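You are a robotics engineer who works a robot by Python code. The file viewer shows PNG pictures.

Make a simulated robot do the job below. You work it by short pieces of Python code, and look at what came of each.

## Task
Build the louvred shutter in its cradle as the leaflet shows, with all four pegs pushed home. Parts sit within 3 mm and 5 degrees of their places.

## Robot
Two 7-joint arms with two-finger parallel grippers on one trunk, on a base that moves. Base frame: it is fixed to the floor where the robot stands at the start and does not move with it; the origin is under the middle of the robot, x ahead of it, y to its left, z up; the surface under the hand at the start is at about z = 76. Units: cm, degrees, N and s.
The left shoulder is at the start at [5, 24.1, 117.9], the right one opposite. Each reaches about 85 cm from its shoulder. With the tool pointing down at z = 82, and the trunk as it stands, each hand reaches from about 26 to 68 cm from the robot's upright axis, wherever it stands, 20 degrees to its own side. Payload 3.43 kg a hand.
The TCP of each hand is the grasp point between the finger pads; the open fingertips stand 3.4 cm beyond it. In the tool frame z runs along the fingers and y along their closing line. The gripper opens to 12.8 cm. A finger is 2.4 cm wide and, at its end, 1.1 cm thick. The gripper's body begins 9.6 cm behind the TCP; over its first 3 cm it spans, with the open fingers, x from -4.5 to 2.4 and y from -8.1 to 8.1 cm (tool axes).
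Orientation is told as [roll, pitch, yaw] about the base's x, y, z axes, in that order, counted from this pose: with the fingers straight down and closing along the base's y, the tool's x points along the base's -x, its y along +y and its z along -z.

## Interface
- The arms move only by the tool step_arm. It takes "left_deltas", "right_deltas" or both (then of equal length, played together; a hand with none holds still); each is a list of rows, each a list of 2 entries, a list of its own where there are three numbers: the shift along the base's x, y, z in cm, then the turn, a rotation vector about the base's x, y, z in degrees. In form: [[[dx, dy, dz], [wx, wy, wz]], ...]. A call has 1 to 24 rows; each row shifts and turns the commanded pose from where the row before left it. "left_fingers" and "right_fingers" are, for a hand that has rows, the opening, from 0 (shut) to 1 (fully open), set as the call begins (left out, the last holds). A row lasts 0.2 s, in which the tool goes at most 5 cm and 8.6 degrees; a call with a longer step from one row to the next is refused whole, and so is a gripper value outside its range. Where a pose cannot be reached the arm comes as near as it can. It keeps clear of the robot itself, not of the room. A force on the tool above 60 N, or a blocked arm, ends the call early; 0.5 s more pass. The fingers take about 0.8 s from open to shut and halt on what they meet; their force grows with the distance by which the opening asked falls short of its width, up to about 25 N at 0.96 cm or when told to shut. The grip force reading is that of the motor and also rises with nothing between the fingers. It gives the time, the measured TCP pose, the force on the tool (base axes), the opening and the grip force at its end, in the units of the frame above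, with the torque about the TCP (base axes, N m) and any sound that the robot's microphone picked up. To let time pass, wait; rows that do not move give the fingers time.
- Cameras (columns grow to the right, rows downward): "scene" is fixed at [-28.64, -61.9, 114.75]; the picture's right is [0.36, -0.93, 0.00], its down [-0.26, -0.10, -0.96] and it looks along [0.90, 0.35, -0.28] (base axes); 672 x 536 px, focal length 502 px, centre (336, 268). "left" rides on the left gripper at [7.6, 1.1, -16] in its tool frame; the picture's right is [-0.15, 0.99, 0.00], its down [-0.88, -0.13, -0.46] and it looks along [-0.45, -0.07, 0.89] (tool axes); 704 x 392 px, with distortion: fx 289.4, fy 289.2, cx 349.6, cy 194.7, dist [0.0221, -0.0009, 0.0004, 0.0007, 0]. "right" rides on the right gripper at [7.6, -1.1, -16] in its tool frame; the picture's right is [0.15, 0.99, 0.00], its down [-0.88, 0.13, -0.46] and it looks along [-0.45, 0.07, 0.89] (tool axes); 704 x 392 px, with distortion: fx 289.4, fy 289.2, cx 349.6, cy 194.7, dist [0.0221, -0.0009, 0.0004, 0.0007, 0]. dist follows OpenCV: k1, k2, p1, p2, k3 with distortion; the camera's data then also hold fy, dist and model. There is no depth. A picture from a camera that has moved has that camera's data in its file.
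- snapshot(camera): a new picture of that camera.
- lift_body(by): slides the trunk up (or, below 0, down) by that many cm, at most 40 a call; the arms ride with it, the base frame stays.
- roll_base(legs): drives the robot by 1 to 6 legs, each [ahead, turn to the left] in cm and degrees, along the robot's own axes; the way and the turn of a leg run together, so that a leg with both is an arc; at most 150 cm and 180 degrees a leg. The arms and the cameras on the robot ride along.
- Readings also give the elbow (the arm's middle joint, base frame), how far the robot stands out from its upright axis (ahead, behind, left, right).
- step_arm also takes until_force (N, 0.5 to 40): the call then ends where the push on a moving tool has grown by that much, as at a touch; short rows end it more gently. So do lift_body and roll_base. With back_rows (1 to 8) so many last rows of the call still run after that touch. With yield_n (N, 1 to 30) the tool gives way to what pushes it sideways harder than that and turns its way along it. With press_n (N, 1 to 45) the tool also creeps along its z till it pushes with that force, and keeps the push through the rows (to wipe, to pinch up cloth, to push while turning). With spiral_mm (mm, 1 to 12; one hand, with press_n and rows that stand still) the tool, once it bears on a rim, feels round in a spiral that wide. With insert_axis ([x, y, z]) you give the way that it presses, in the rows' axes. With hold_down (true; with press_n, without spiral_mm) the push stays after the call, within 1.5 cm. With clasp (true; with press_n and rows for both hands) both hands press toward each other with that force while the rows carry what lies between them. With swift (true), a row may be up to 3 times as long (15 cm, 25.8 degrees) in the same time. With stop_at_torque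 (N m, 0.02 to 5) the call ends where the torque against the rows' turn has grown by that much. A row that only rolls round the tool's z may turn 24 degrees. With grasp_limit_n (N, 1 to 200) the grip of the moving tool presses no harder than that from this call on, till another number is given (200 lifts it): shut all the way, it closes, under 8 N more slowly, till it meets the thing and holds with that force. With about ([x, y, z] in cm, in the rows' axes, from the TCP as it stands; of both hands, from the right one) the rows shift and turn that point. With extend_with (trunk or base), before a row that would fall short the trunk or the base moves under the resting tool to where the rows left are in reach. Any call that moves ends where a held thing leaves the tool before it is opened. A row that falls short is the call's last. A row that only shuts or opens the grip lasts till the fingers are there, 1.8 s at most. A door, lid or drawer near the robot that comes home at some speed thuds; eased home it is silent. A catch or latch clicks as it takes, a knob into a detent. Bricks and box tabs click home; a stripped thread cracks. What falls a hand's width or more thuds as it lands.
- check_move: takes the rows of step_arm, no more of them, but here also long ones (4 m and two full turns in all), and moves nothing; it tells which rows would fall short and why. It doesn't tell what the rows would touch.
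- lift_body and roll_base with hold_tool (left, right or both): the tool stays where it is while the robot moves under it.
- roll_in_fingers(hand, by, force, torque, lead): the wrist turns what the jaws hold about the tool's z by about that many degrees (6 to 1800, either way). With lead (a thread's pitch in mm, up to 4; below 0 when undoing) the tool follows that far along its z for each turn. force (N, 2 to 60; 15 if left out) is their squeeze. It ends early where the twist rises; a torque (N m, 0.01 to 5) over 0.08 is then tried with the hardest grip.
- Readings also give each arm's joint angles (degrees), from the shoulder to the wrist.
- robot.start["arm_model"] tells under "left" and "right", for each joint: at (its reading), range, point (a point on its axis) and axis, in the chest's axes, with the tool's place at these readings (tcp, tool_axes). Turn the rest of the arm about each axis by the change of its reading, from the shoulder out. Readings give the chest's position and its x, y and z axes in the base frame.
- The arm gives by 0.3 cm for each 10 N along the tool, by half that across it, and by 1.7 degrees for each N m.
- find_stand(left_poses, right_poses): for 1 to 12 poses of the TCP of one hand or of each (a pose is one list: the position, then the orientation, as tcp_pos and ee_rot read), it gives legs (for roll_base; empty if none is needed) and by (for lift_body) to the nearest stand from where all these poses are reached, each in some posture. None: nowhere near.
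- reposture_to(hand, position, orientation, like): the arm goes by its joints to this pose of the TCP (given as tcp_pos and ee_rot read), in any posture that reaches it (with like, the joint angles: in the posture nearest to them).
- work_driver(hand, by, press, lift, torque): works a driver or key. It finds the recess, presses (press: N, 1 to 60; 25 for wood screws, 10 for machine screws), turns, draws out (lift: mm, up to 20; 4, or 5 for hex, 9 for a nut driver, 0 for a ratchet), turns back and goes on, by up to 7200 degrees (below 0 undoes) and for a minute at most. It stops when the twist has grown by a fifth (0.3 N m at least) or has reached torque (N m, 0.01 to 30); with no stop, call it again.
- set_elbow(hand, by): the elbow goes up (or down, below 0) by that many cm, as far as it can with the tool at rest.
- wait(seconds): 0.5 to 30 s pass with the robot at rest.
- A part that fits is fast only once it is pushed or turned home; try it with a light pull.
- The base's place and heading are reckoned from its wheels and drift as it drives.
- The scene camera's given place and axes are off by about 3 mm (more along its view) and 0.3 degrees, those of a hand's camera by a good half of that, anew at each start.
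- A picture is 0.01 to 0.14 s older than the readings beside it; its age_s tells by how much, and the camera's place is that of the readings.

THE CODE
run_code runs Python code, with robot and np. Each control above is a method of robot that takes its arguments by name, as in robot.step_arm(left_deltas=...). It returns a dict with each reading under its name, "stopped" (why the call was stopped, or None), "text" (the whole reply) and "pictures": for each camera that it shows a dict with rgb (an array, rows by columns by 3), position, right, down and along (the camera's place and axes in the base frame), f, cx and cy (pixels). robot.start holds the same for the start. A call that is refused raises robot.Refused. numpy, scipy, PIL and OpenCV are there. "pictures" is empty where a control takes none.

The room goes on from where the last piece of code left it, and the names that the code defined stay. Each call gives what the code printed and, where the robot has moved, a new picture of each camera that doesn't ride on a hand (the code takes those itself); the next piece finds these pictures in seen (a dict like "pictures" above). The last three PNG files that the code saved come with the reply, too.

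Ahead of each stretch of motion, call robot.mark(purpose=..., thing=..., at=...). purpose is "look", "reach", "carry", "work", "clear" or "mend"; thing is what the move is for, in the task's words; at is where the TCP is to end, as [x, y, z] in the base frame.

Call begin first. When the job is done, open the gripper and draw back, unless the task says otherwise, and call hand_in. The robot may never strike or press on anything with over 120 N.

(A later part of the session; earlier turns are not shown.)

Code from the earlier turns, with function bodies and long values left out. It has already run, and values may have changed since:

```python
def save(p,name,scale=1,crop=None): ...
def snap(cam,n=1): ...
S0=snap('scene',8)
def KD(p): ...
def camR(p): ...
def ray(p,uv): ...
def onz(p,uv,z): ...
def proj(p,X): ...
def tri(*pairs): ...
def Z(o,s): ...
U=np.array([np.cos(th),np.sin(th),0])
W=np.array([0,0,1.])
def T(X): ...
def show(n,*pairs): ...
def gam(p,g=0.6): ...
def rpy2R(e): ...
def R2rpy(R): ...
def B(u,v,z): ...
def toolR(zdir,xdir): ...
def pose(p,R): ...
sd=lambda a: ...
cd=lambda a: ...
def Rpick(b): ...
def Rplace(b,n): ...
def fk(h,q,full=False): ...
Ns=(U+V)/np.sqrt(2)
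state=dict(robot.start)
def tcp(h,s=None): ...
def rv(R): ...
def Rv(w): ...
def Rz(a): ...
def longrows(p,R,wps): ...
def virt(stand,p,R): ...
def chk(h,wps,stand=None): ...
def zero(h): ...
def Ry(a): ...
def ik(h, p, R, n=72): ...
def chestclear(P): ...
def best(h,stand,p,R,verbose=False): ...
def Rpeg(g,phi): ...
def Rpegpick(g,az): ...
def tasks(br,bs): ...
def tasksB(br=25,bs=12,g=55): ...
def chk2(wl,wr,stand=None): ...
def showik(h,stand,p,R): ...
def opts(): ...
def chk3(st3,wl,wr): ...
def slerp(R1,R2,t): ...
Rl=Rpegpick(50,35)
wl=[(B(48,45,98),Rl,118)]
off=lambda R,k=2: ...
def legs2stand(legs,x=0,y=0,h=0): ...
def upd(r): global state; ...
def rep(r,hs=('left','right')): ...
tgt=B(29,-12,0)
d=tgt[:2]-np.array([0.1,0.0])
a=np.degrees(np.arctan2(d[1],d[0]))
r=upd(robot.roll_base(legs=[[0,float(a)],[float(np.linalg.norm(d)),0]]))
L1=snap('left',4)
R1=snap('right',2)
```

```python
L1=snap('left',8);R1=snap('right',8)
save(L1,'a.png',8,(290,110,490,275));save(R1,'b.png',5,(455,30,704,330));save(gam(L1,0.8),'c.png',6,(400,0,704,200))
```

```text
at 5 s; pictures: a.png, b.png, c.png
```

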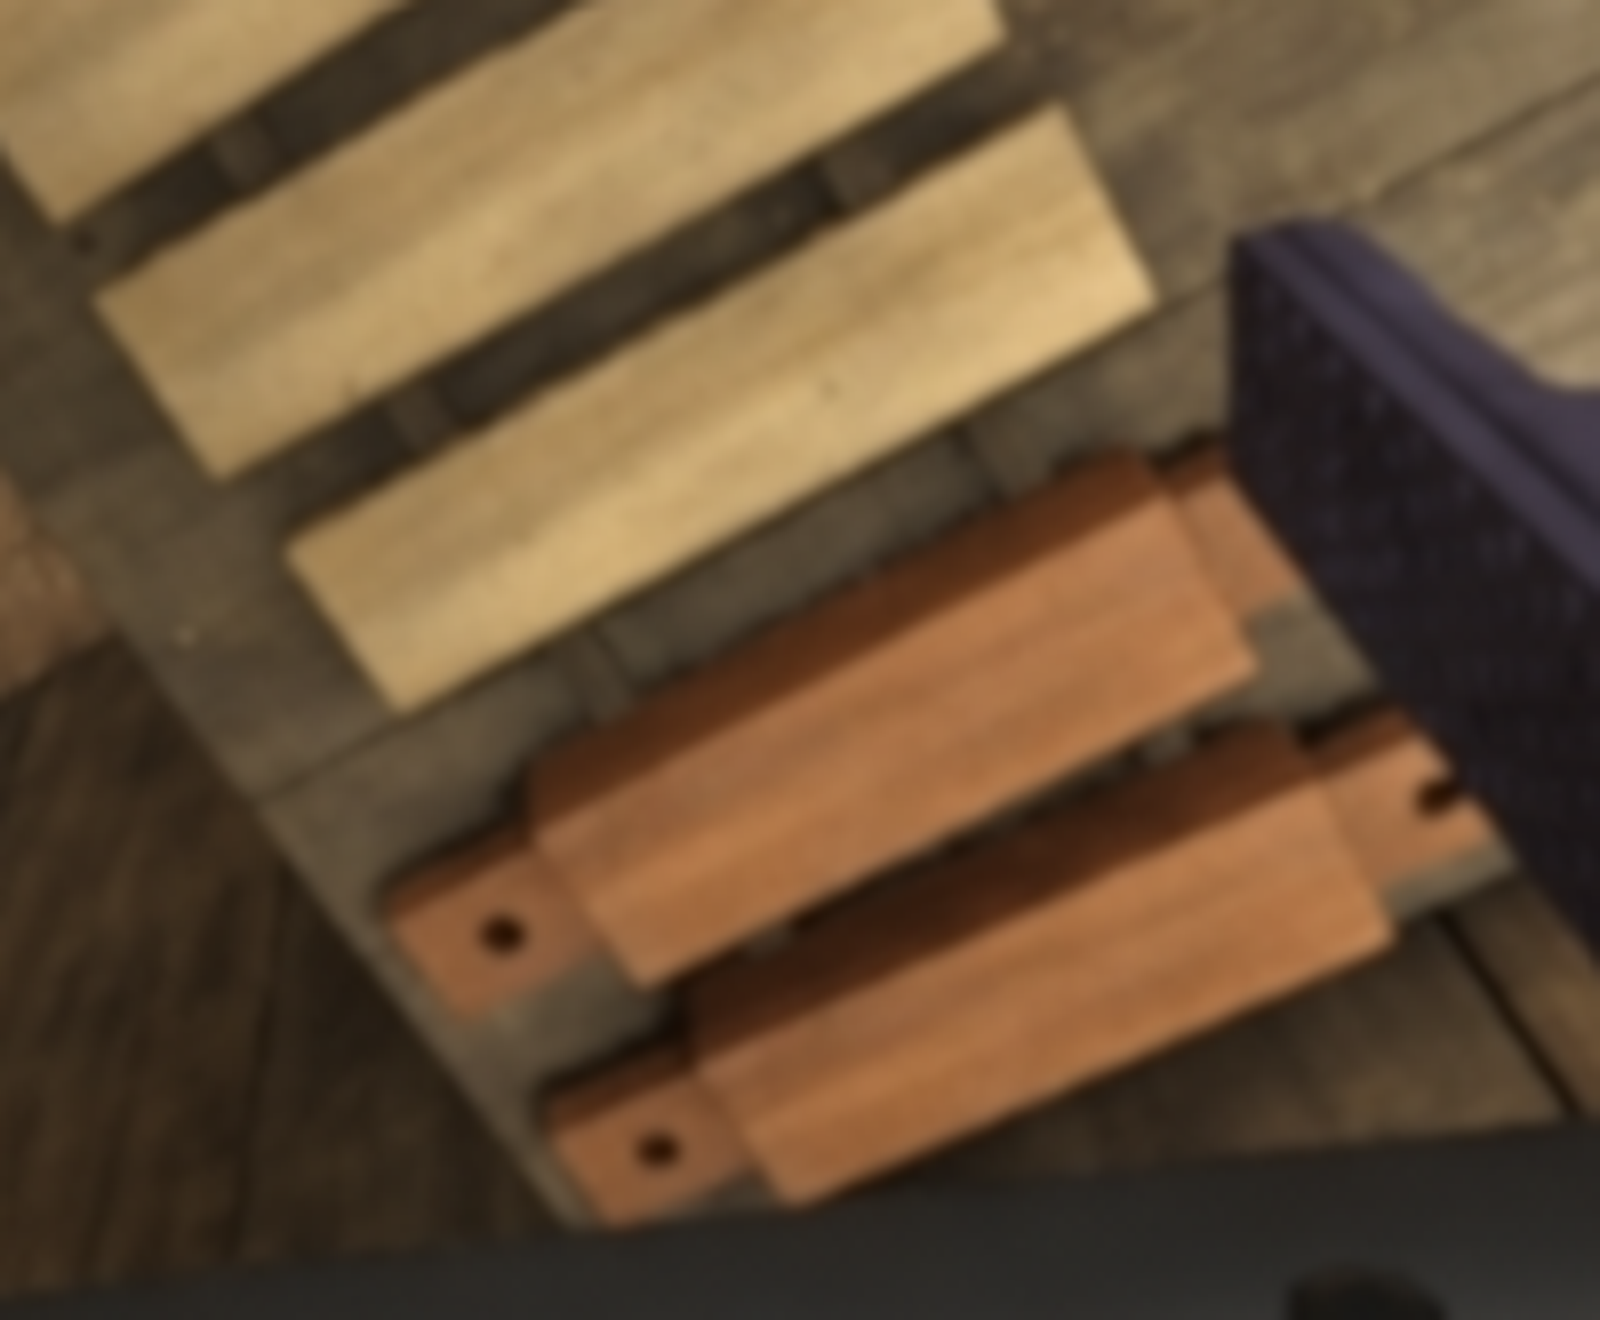

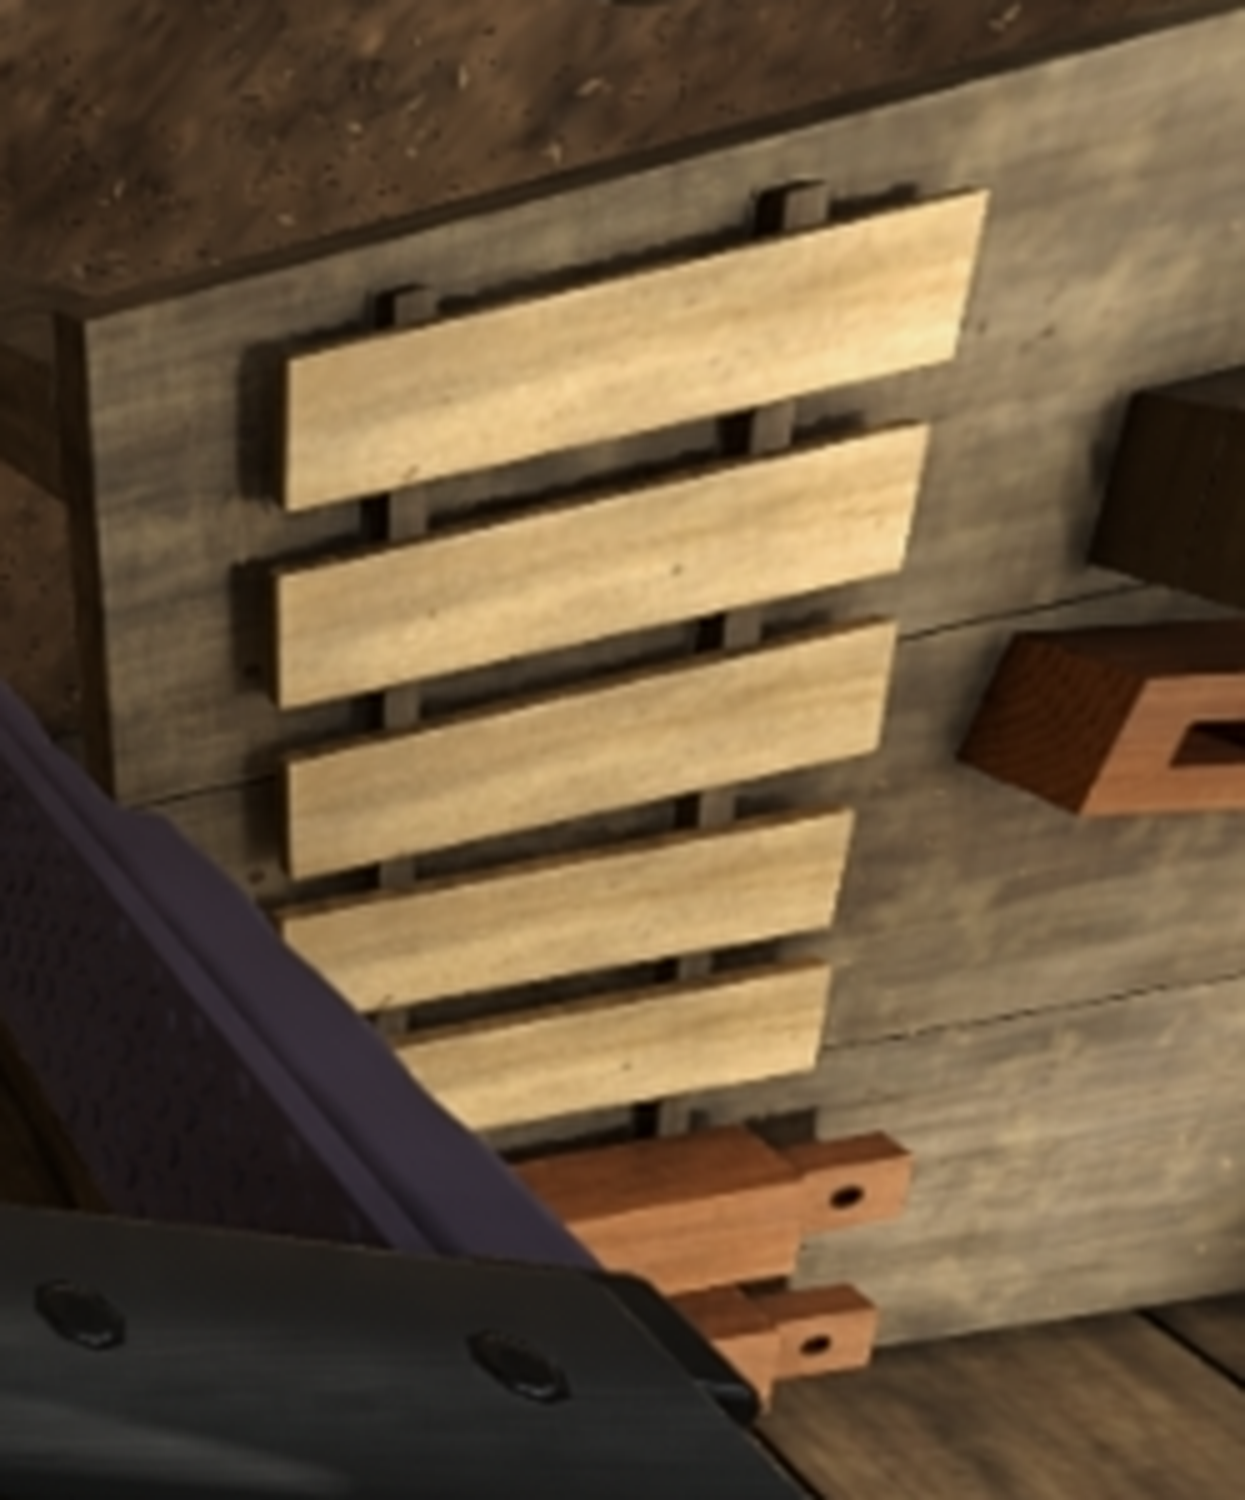

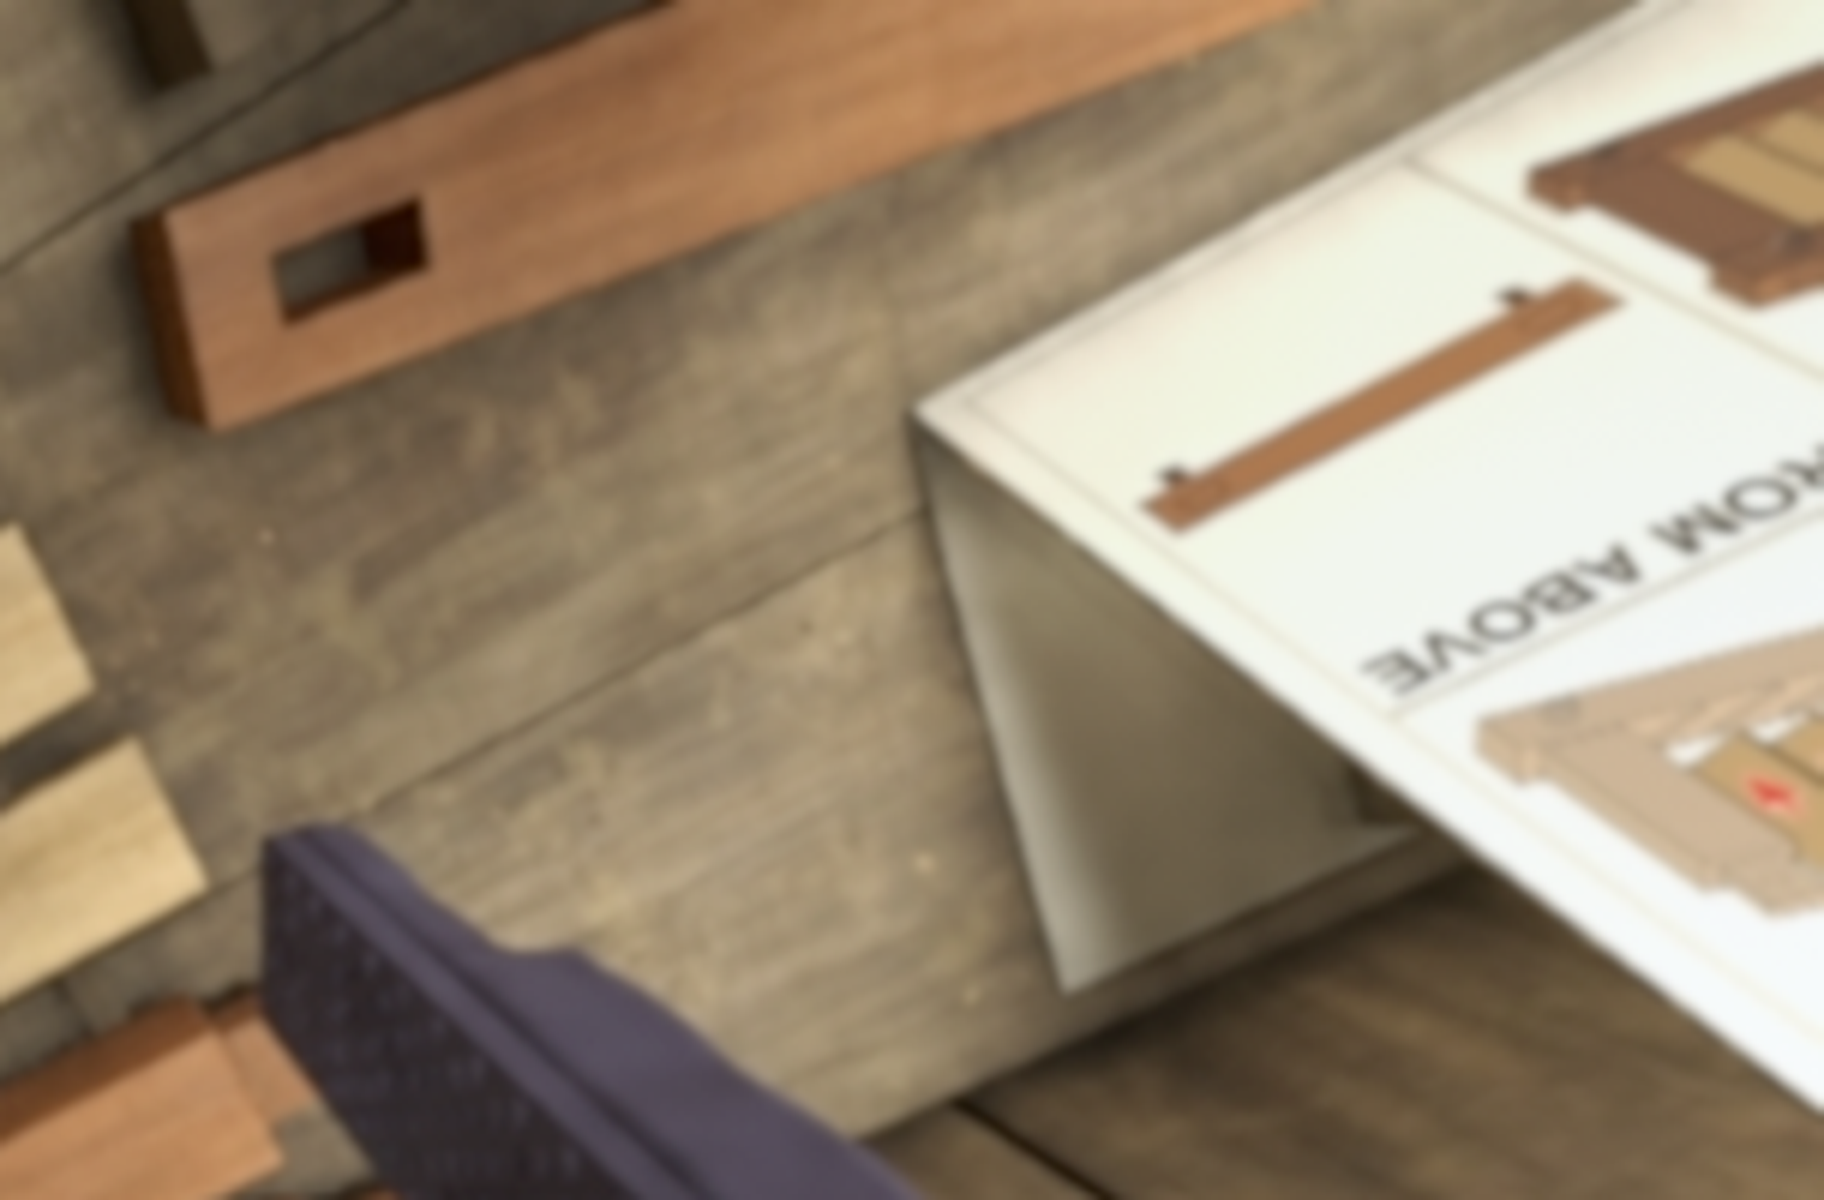

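```python
l1=Z((290,110),8);r1=Z((455,30),5);l1c=Z((400,0),6)
show('slat5 nl',(L1,l1(1060,102)),(R1,r1(832,962)))
show('slat5 fl',(L1,l1(1157,300)),(R1,r1(816,1068)))
show('slat4 fl',(L1,l1(1006,38)),(R1,r1(833,925)))
show('rail1 fl',(L1,l1(1260,668)),(R1,r1(795,1273)))
show('rail1 nl',(L1,l1(1162,492)),(R1,r1(808,1180)))
show('rail2 nl',(L1,l1(1318,780)),(R1,r1(781,1325)))
show('rail2 holel',(L1,l1(1437,795)),(R1,r1(817,1344)))
show('st2 nr',(L1,l1c(165,210)),(R1,r1(1148,680)))
show('st2 fr',(L1,l1c(215,433)),(R1,r1(1082,815)))
show('table nr',(L1,(188,33)),(R1,r1(85,321)))
show('wall crack',(L1,l1c(955,1103)),(R1,r1(1137,1313)))
for n,xy in dict(r1nr=(535,835),r1fr=(645,990),r1nl=(1162,492),r1fl=(1260,668),r2nr=(697,1072),r2fr=(797,1208),r2nl=(1318,780),r2fl=(1395,942)).items(): print(n,T(onz(L1,l1(*xy),81.2)))
for n,xy in dict(h1=(503,935),h2=(657,1150),h2l=(1437,795),t1a=(390,922),t1b=(467,1022)).items(): print(n,T(onz(L1,l1(*xy),80.0)))
for xy in [(865,1143),(1200,985),(1470,865)]: print('edge',T(onz(L1,l1c(*xy),76.2)))
for xy in [(880,1345),(1245,1293)]: print('edge',T(onz(R1,r1(*xy),76.2)))
for uv in [(265,222),(350,204),(420,188)]: print('wallfoot',T(onz(R1,uv,0)))
robot.mark(purpose='reach',thing='rail',at=[float(x) for x in B(91.2,-32,80)])
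r=upd(robot.roll_base(legs=[[0,44]]));rep(r)
L2=snap('left',8);R2=snap('right',8)
save(L2,'a.png',2.5);save(R2,'b.png',2.5)
```

```text
slat5 nl [ 67.05 -48.76  77.51] uv [ 81.21 -16.71  77.51] [array([ 0. , -0.1]), array([-0.1,  0.1])]
slat5 fl [ 71.57 -50.87  77.69] uv [ 86.19 -16.76  77.69] [array([ 0. , -0.2]), array([-0.1,  0.2])]
slat4 fl [ 65.17 -48.34  77.71] uv [ 79.31 -17.1   77.71] [array([ 0. , -0.3]), array([-0.2,  0.3])]
rail1 fl [ 78.03 -55.8   80.37] uv [ 94.11 -18.58  80.37] [array([-0. , -0.1]), array([-0. ,  0.1])]
rail1 nl [ 73.4  -53.83  80.37] uv [ 89.08 -18.7   80.37] [array([-0. ,  0.1]), array([ 0., -0.])]
rail2 nl [ 81.2  -57.16  80.09] uv [ 97.56 -18.51  80.09] [array([ 0. , -0.8]), array([-0.2,  0.7])]
rail2 holel [ 84.32 -56.14  79.35] uv [ 99.98 -16.29  79.35] [array([ 0. , -0.5]), array([-0.1,  0.4])]
st2 nr [ 58.73 -39.01  80.3 ] uv [ 69.6  -11.26  80.3 ] [array([-0.1,  0.5]), array([ 0.4, -0.3])]
st2 fr [ 62.88 -41.84  80.22] uv [ 74.55 -12.13  80.22] [array([ 0. , -0.3]), array([-0.2,  0.2])]
table nr [ 28.96 -58.51  75.48] uv [ 50.55 -41.32  75.48] [array([-0. , -0.1]), array([-0.1,  0.2])]
wall crack [ 97.69 -43.35  75.05] uv [106.87   0.87  75.05] [array([-0.,  0.]), array([ 0., -0.])]
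r1nr [ 88.9  -34.39  81.2 ]
r1fr [ 93.94 -34.38  81.2 ]
r1nl [ 88.63 -18.74  81.2 ]
r1fl [ 93.61 -18.63  81.2 ]
r2nr [ 96.67 -34.5   81.2 ]
r2fr [101.63 -34.42  81.2 ]
r2nl [ 96.93 -18.65  81.2 ]
r2fl [101.95 -18.81  81.2 ]
h1 [ 91.53 -36.83  80.  ]
h2 [ 99.1  -36.89  80.  ]
h2l [ 99.59 -16.4   80.  ]
t1a [ 89.79 -38.94  80.  ]
t1b [ 93.23 -38.9   80.  ]
edge [105.89  -2.37  76.2 ]
edge [105.71   7.58  76.2 ]
edge [105.8   14.84  76.2 ]
edge [104.81 -10.71  76.2 ]
edge [105.1    3.56  76.2 ]
wallfoot [ 104.34 -121.02   -0.  ]
wallfoot [105.5 -76.5   0. ]
wallfoot [105.75 -41.86   0.  ]
t 7.3 stopped None base [21.78, -23.6, -3.2] chest [21.49, -23.59, 117.94]
  left uvz [ 68.33   7.89 110.79] rot [0.0, 0.0, -3.4] F [ 0.12 -0.5   1.1 ] M [-0.02  0.01  0.04] open 12.79 gf 0.2 q [113.8, 19.7, -91.0, 89.4, -67.6, 97.1, -109.0]
  right uvz [ 74.82 -35.51 108.92] rot [0.0, -0.1, -3.5] F [-1.14 -0.63  0.5 ] M [0.   0.02 0.  ] open 12.79 gf 0.0 q [-10.9, 109.2, 29.0, 116.7, -65.2, 96.2, -145.2]
at 7 s; pictures: scene, a.png, b.png
```

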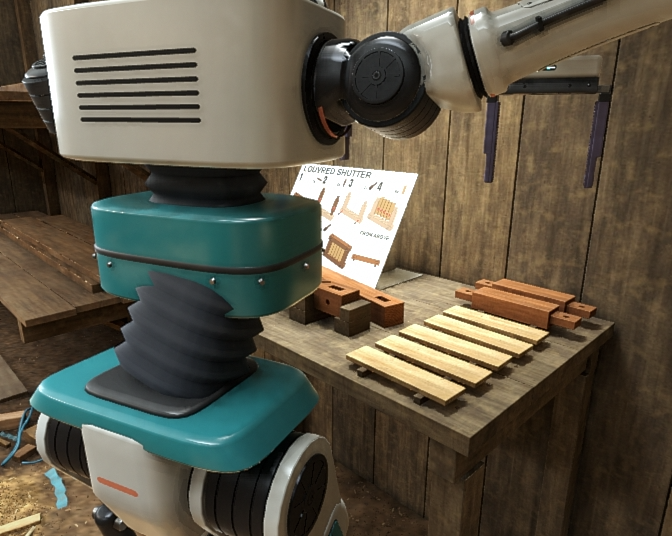

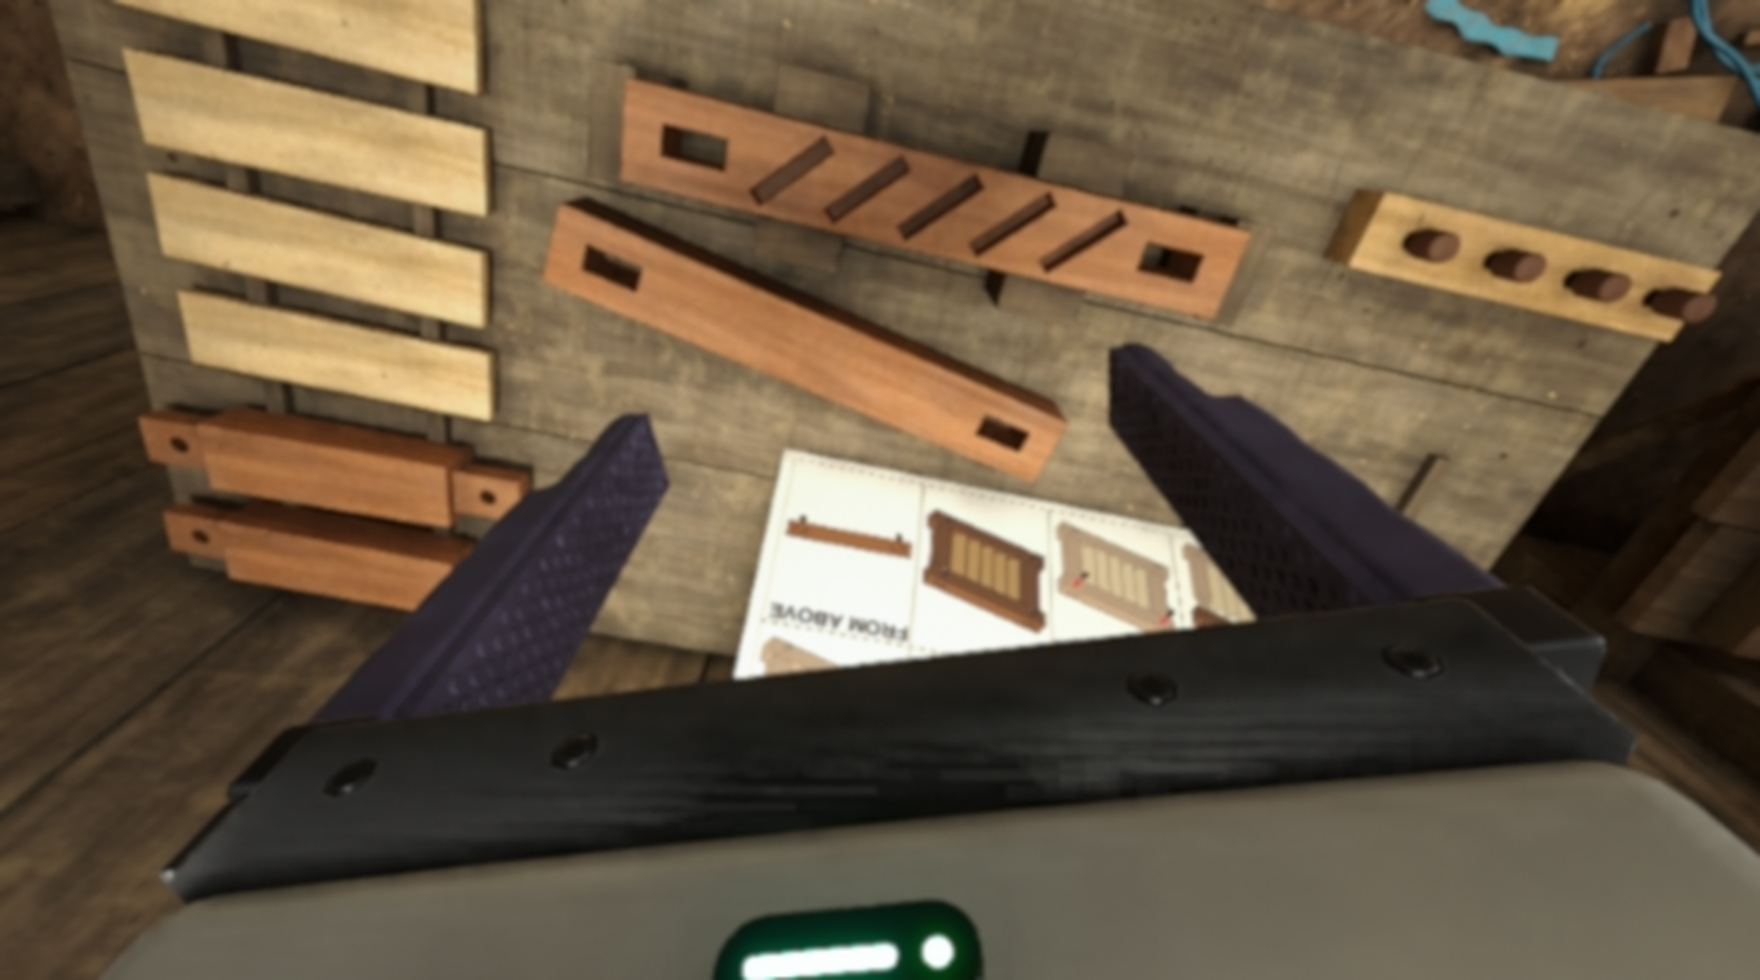

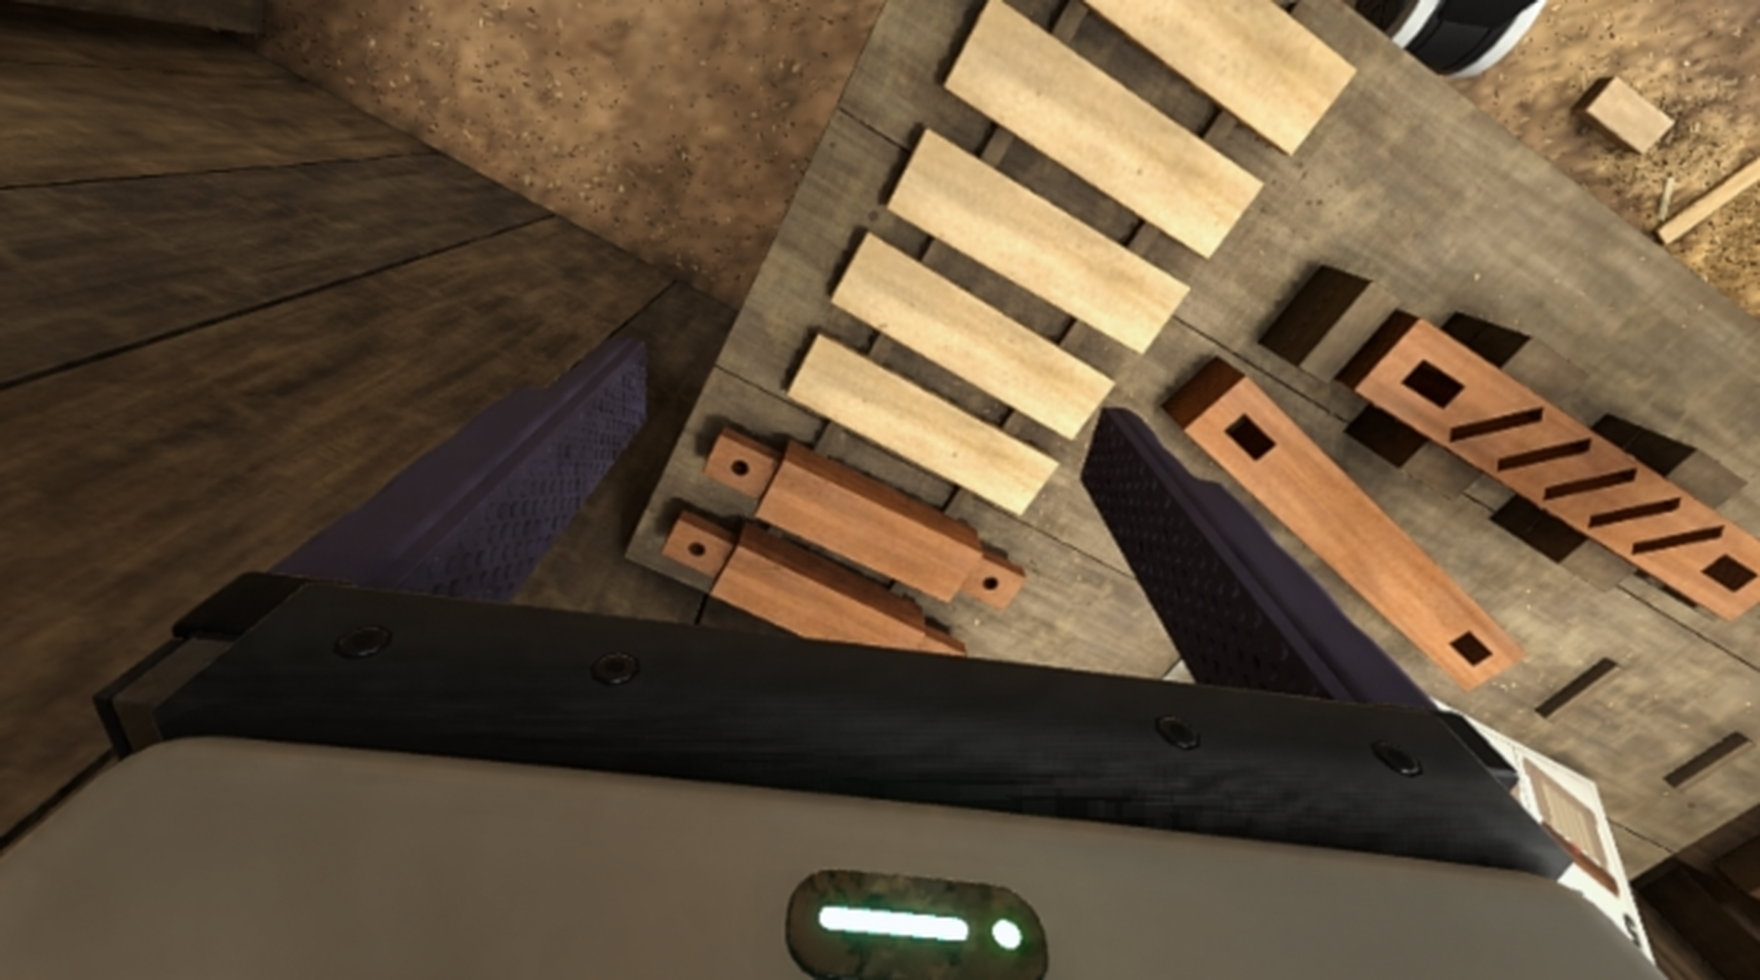

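```python
save(L2,'a.png',6,(210,15,510,200));save(R2,'b.png',7,(455,95,704,290));save(L2,'c.png',9,(520,60,704,150))
```

```text
at 7 s; pictures: a.png, b.png, c.png
```

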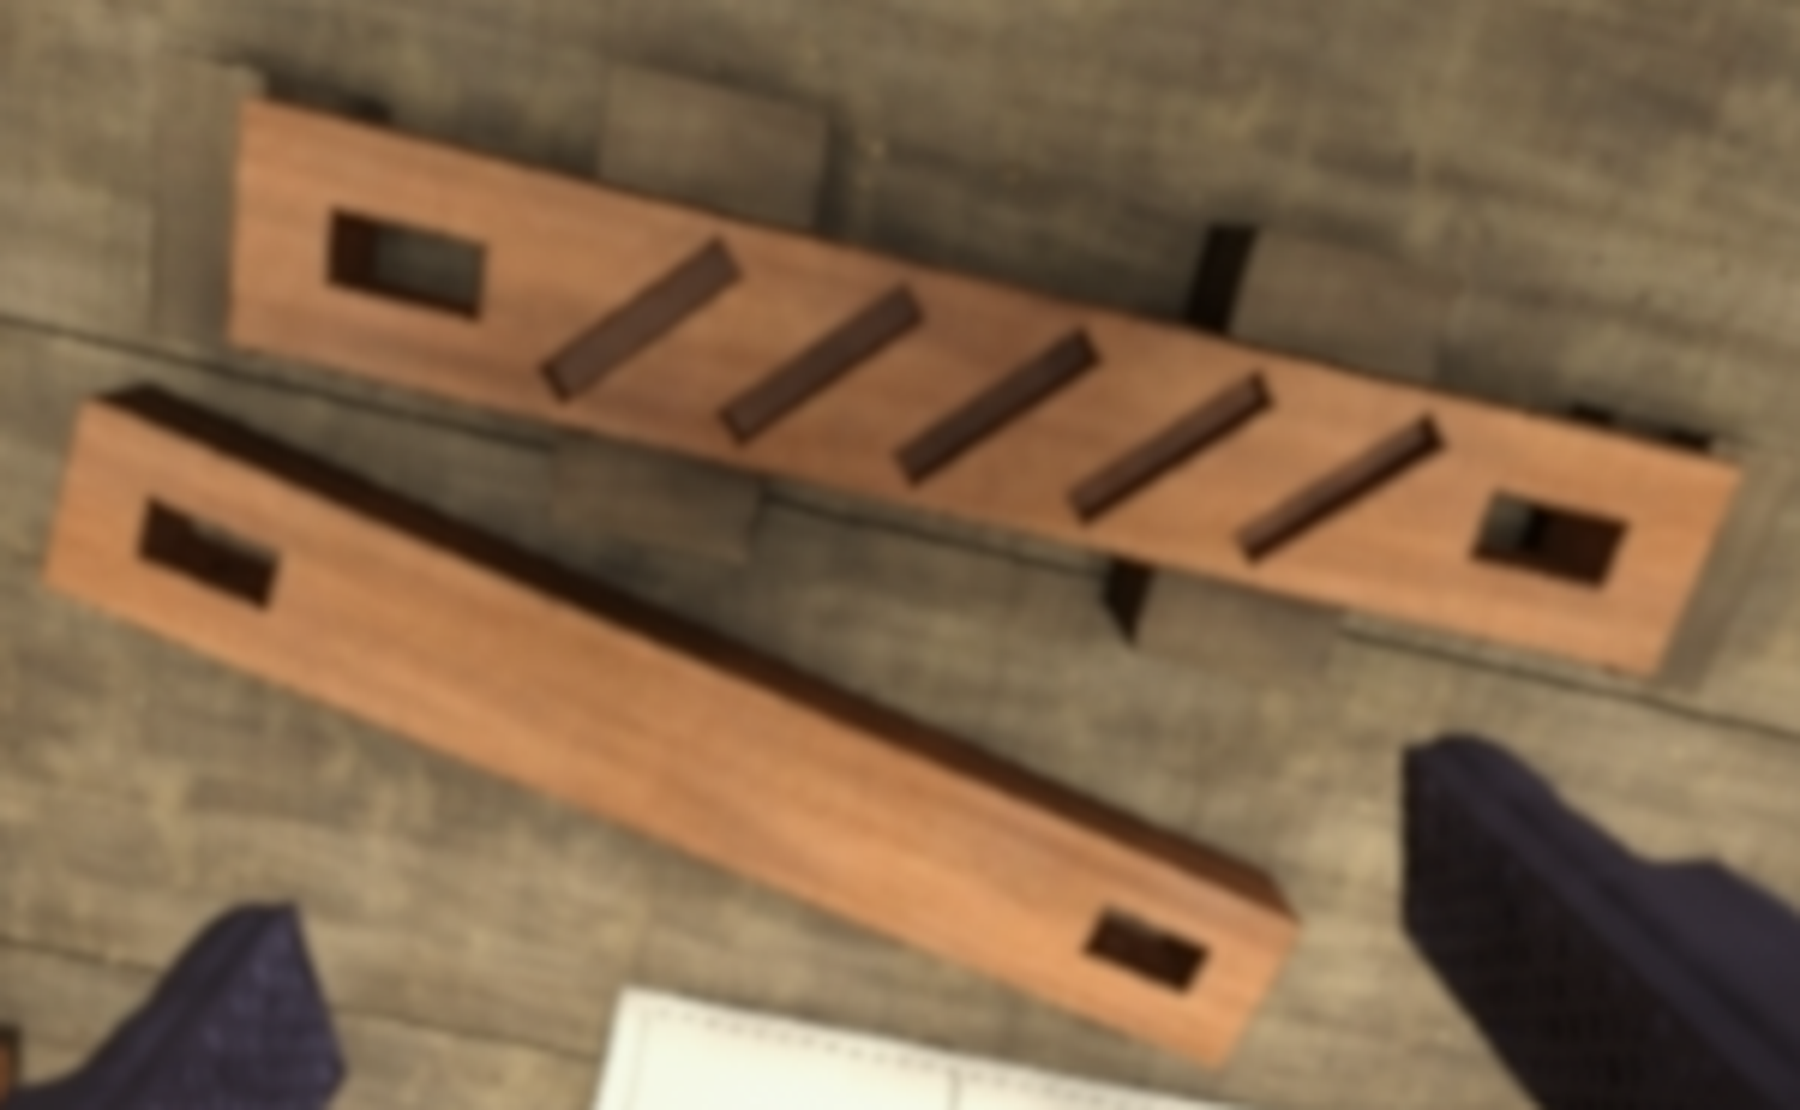

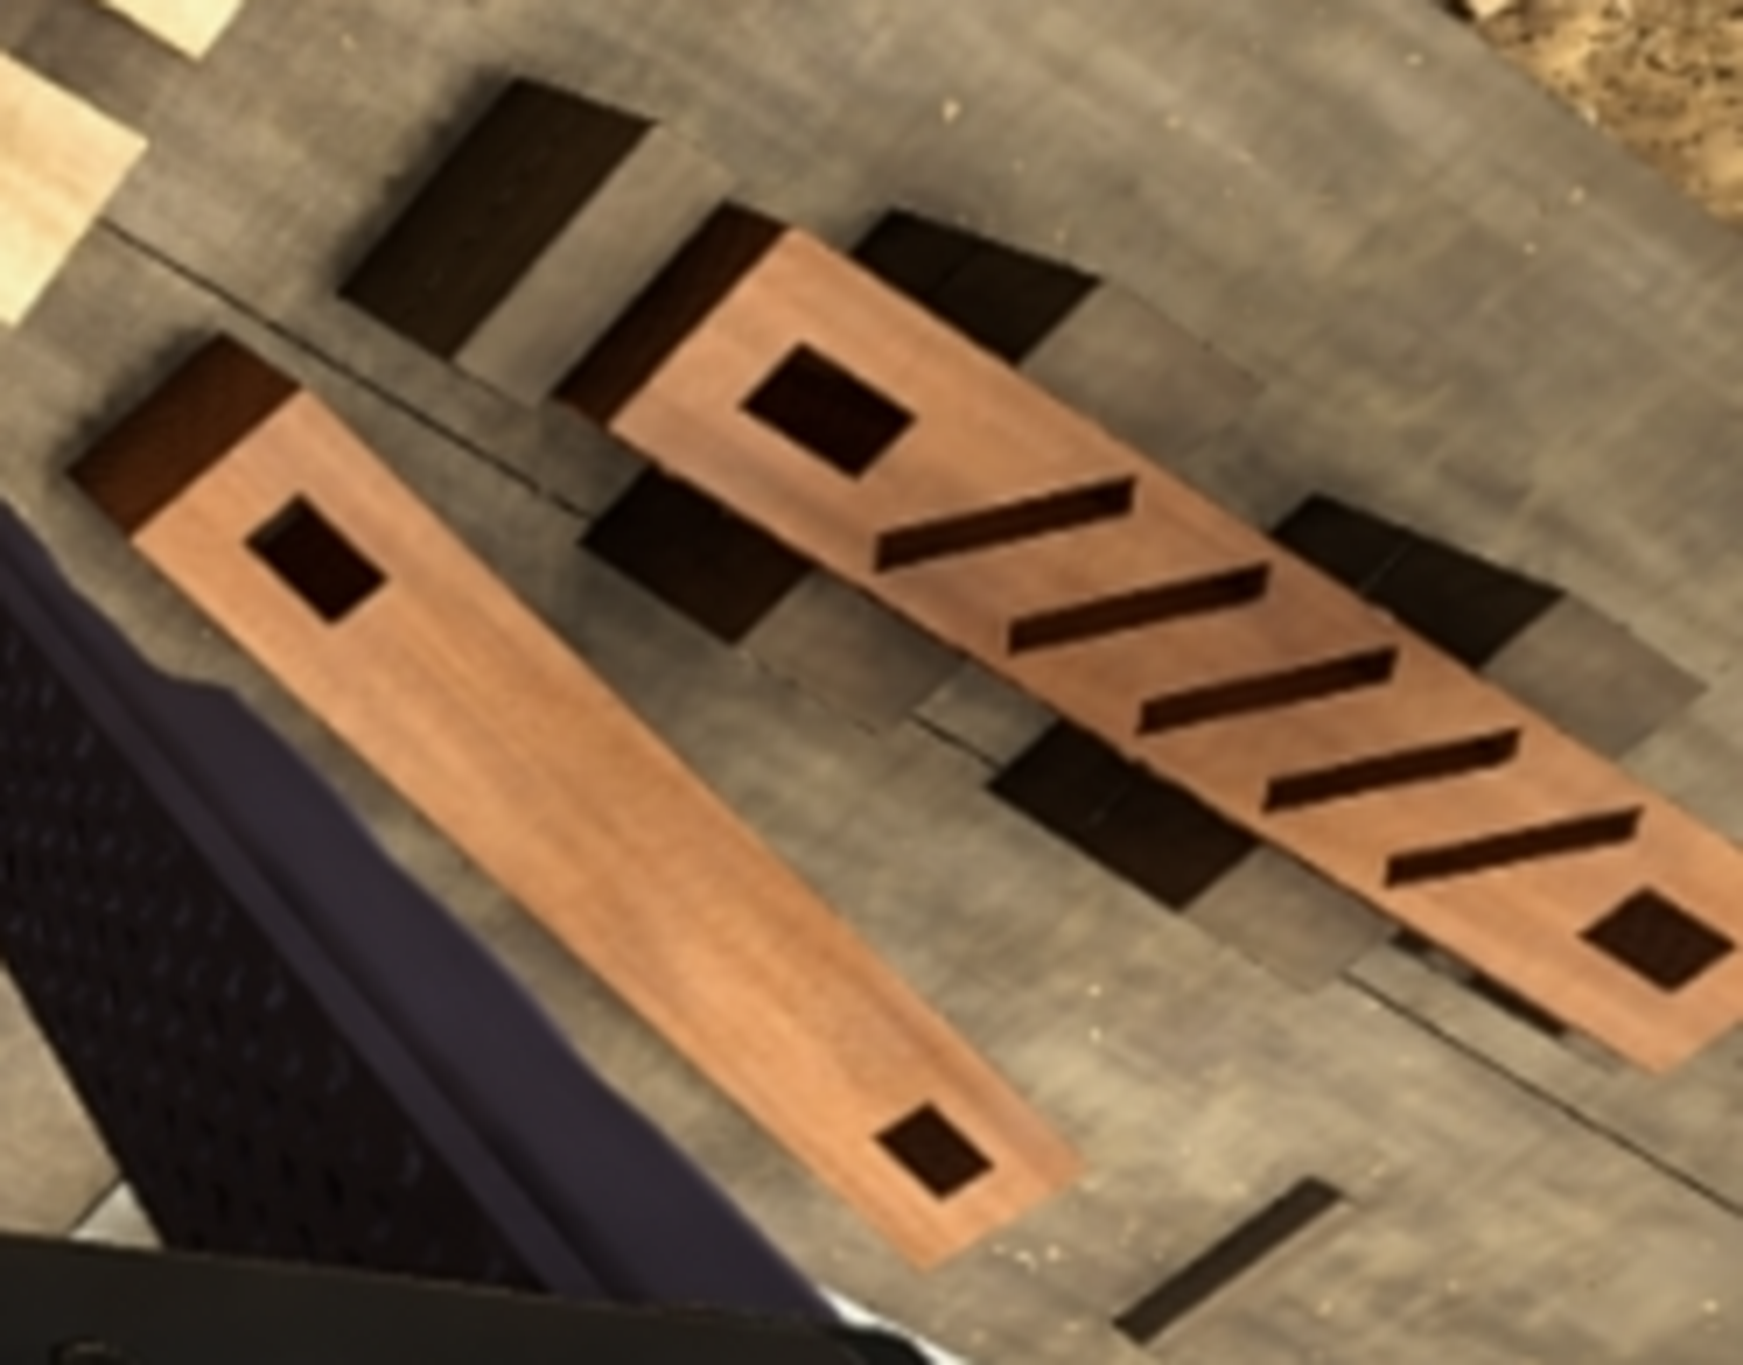

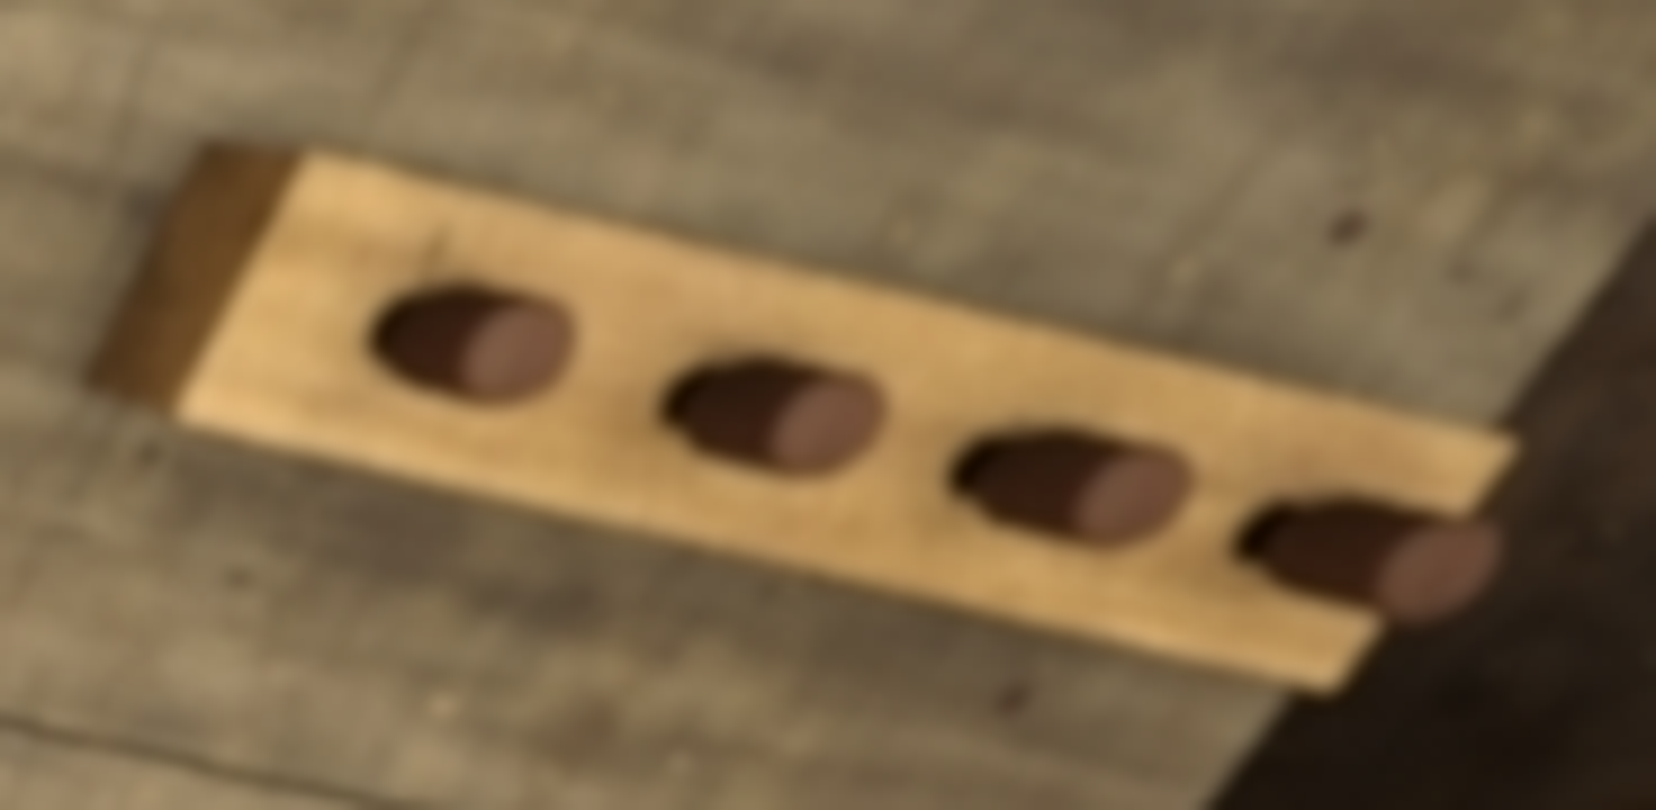

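```python
state2=dict(state)
r=upd(robot.roll_base(legs=[[0,21]]));rep(r)
L3=snap('left',8);R3=snap('right',8);state3=dict(state)
save(L3,'a.png',2.5);save(R3,'b.png',2.5)
```

```text
t 9.0 stopped None base [21.91, -23.72, 17.4] chest [21.49, -23.57, 117.93]
  left uvz [ 58.48  20.52 110.66] rot [0.0, 0.1, 17.6] F [1.08 0.05 0.2 ] M [ 0.02 -0.    0.05] open 12.79 gf 0.0 q [113.7, 19.7, -91.0, 89.4, -67.6, 97.1, -109.0]
  right uvz [ 80.   -17.75 108.83] rot [0.0, 0.0, 17.3] F [-0.01  0.98  0.  ] M [-0.02 -0.01  0.02] open 12.79 gf 0.0 q [-11.0, 109.3, 29.0, 116.7, -65.2, 96.1, -145.1]
at 9 s; pictures: scene, a.png, b.png
```

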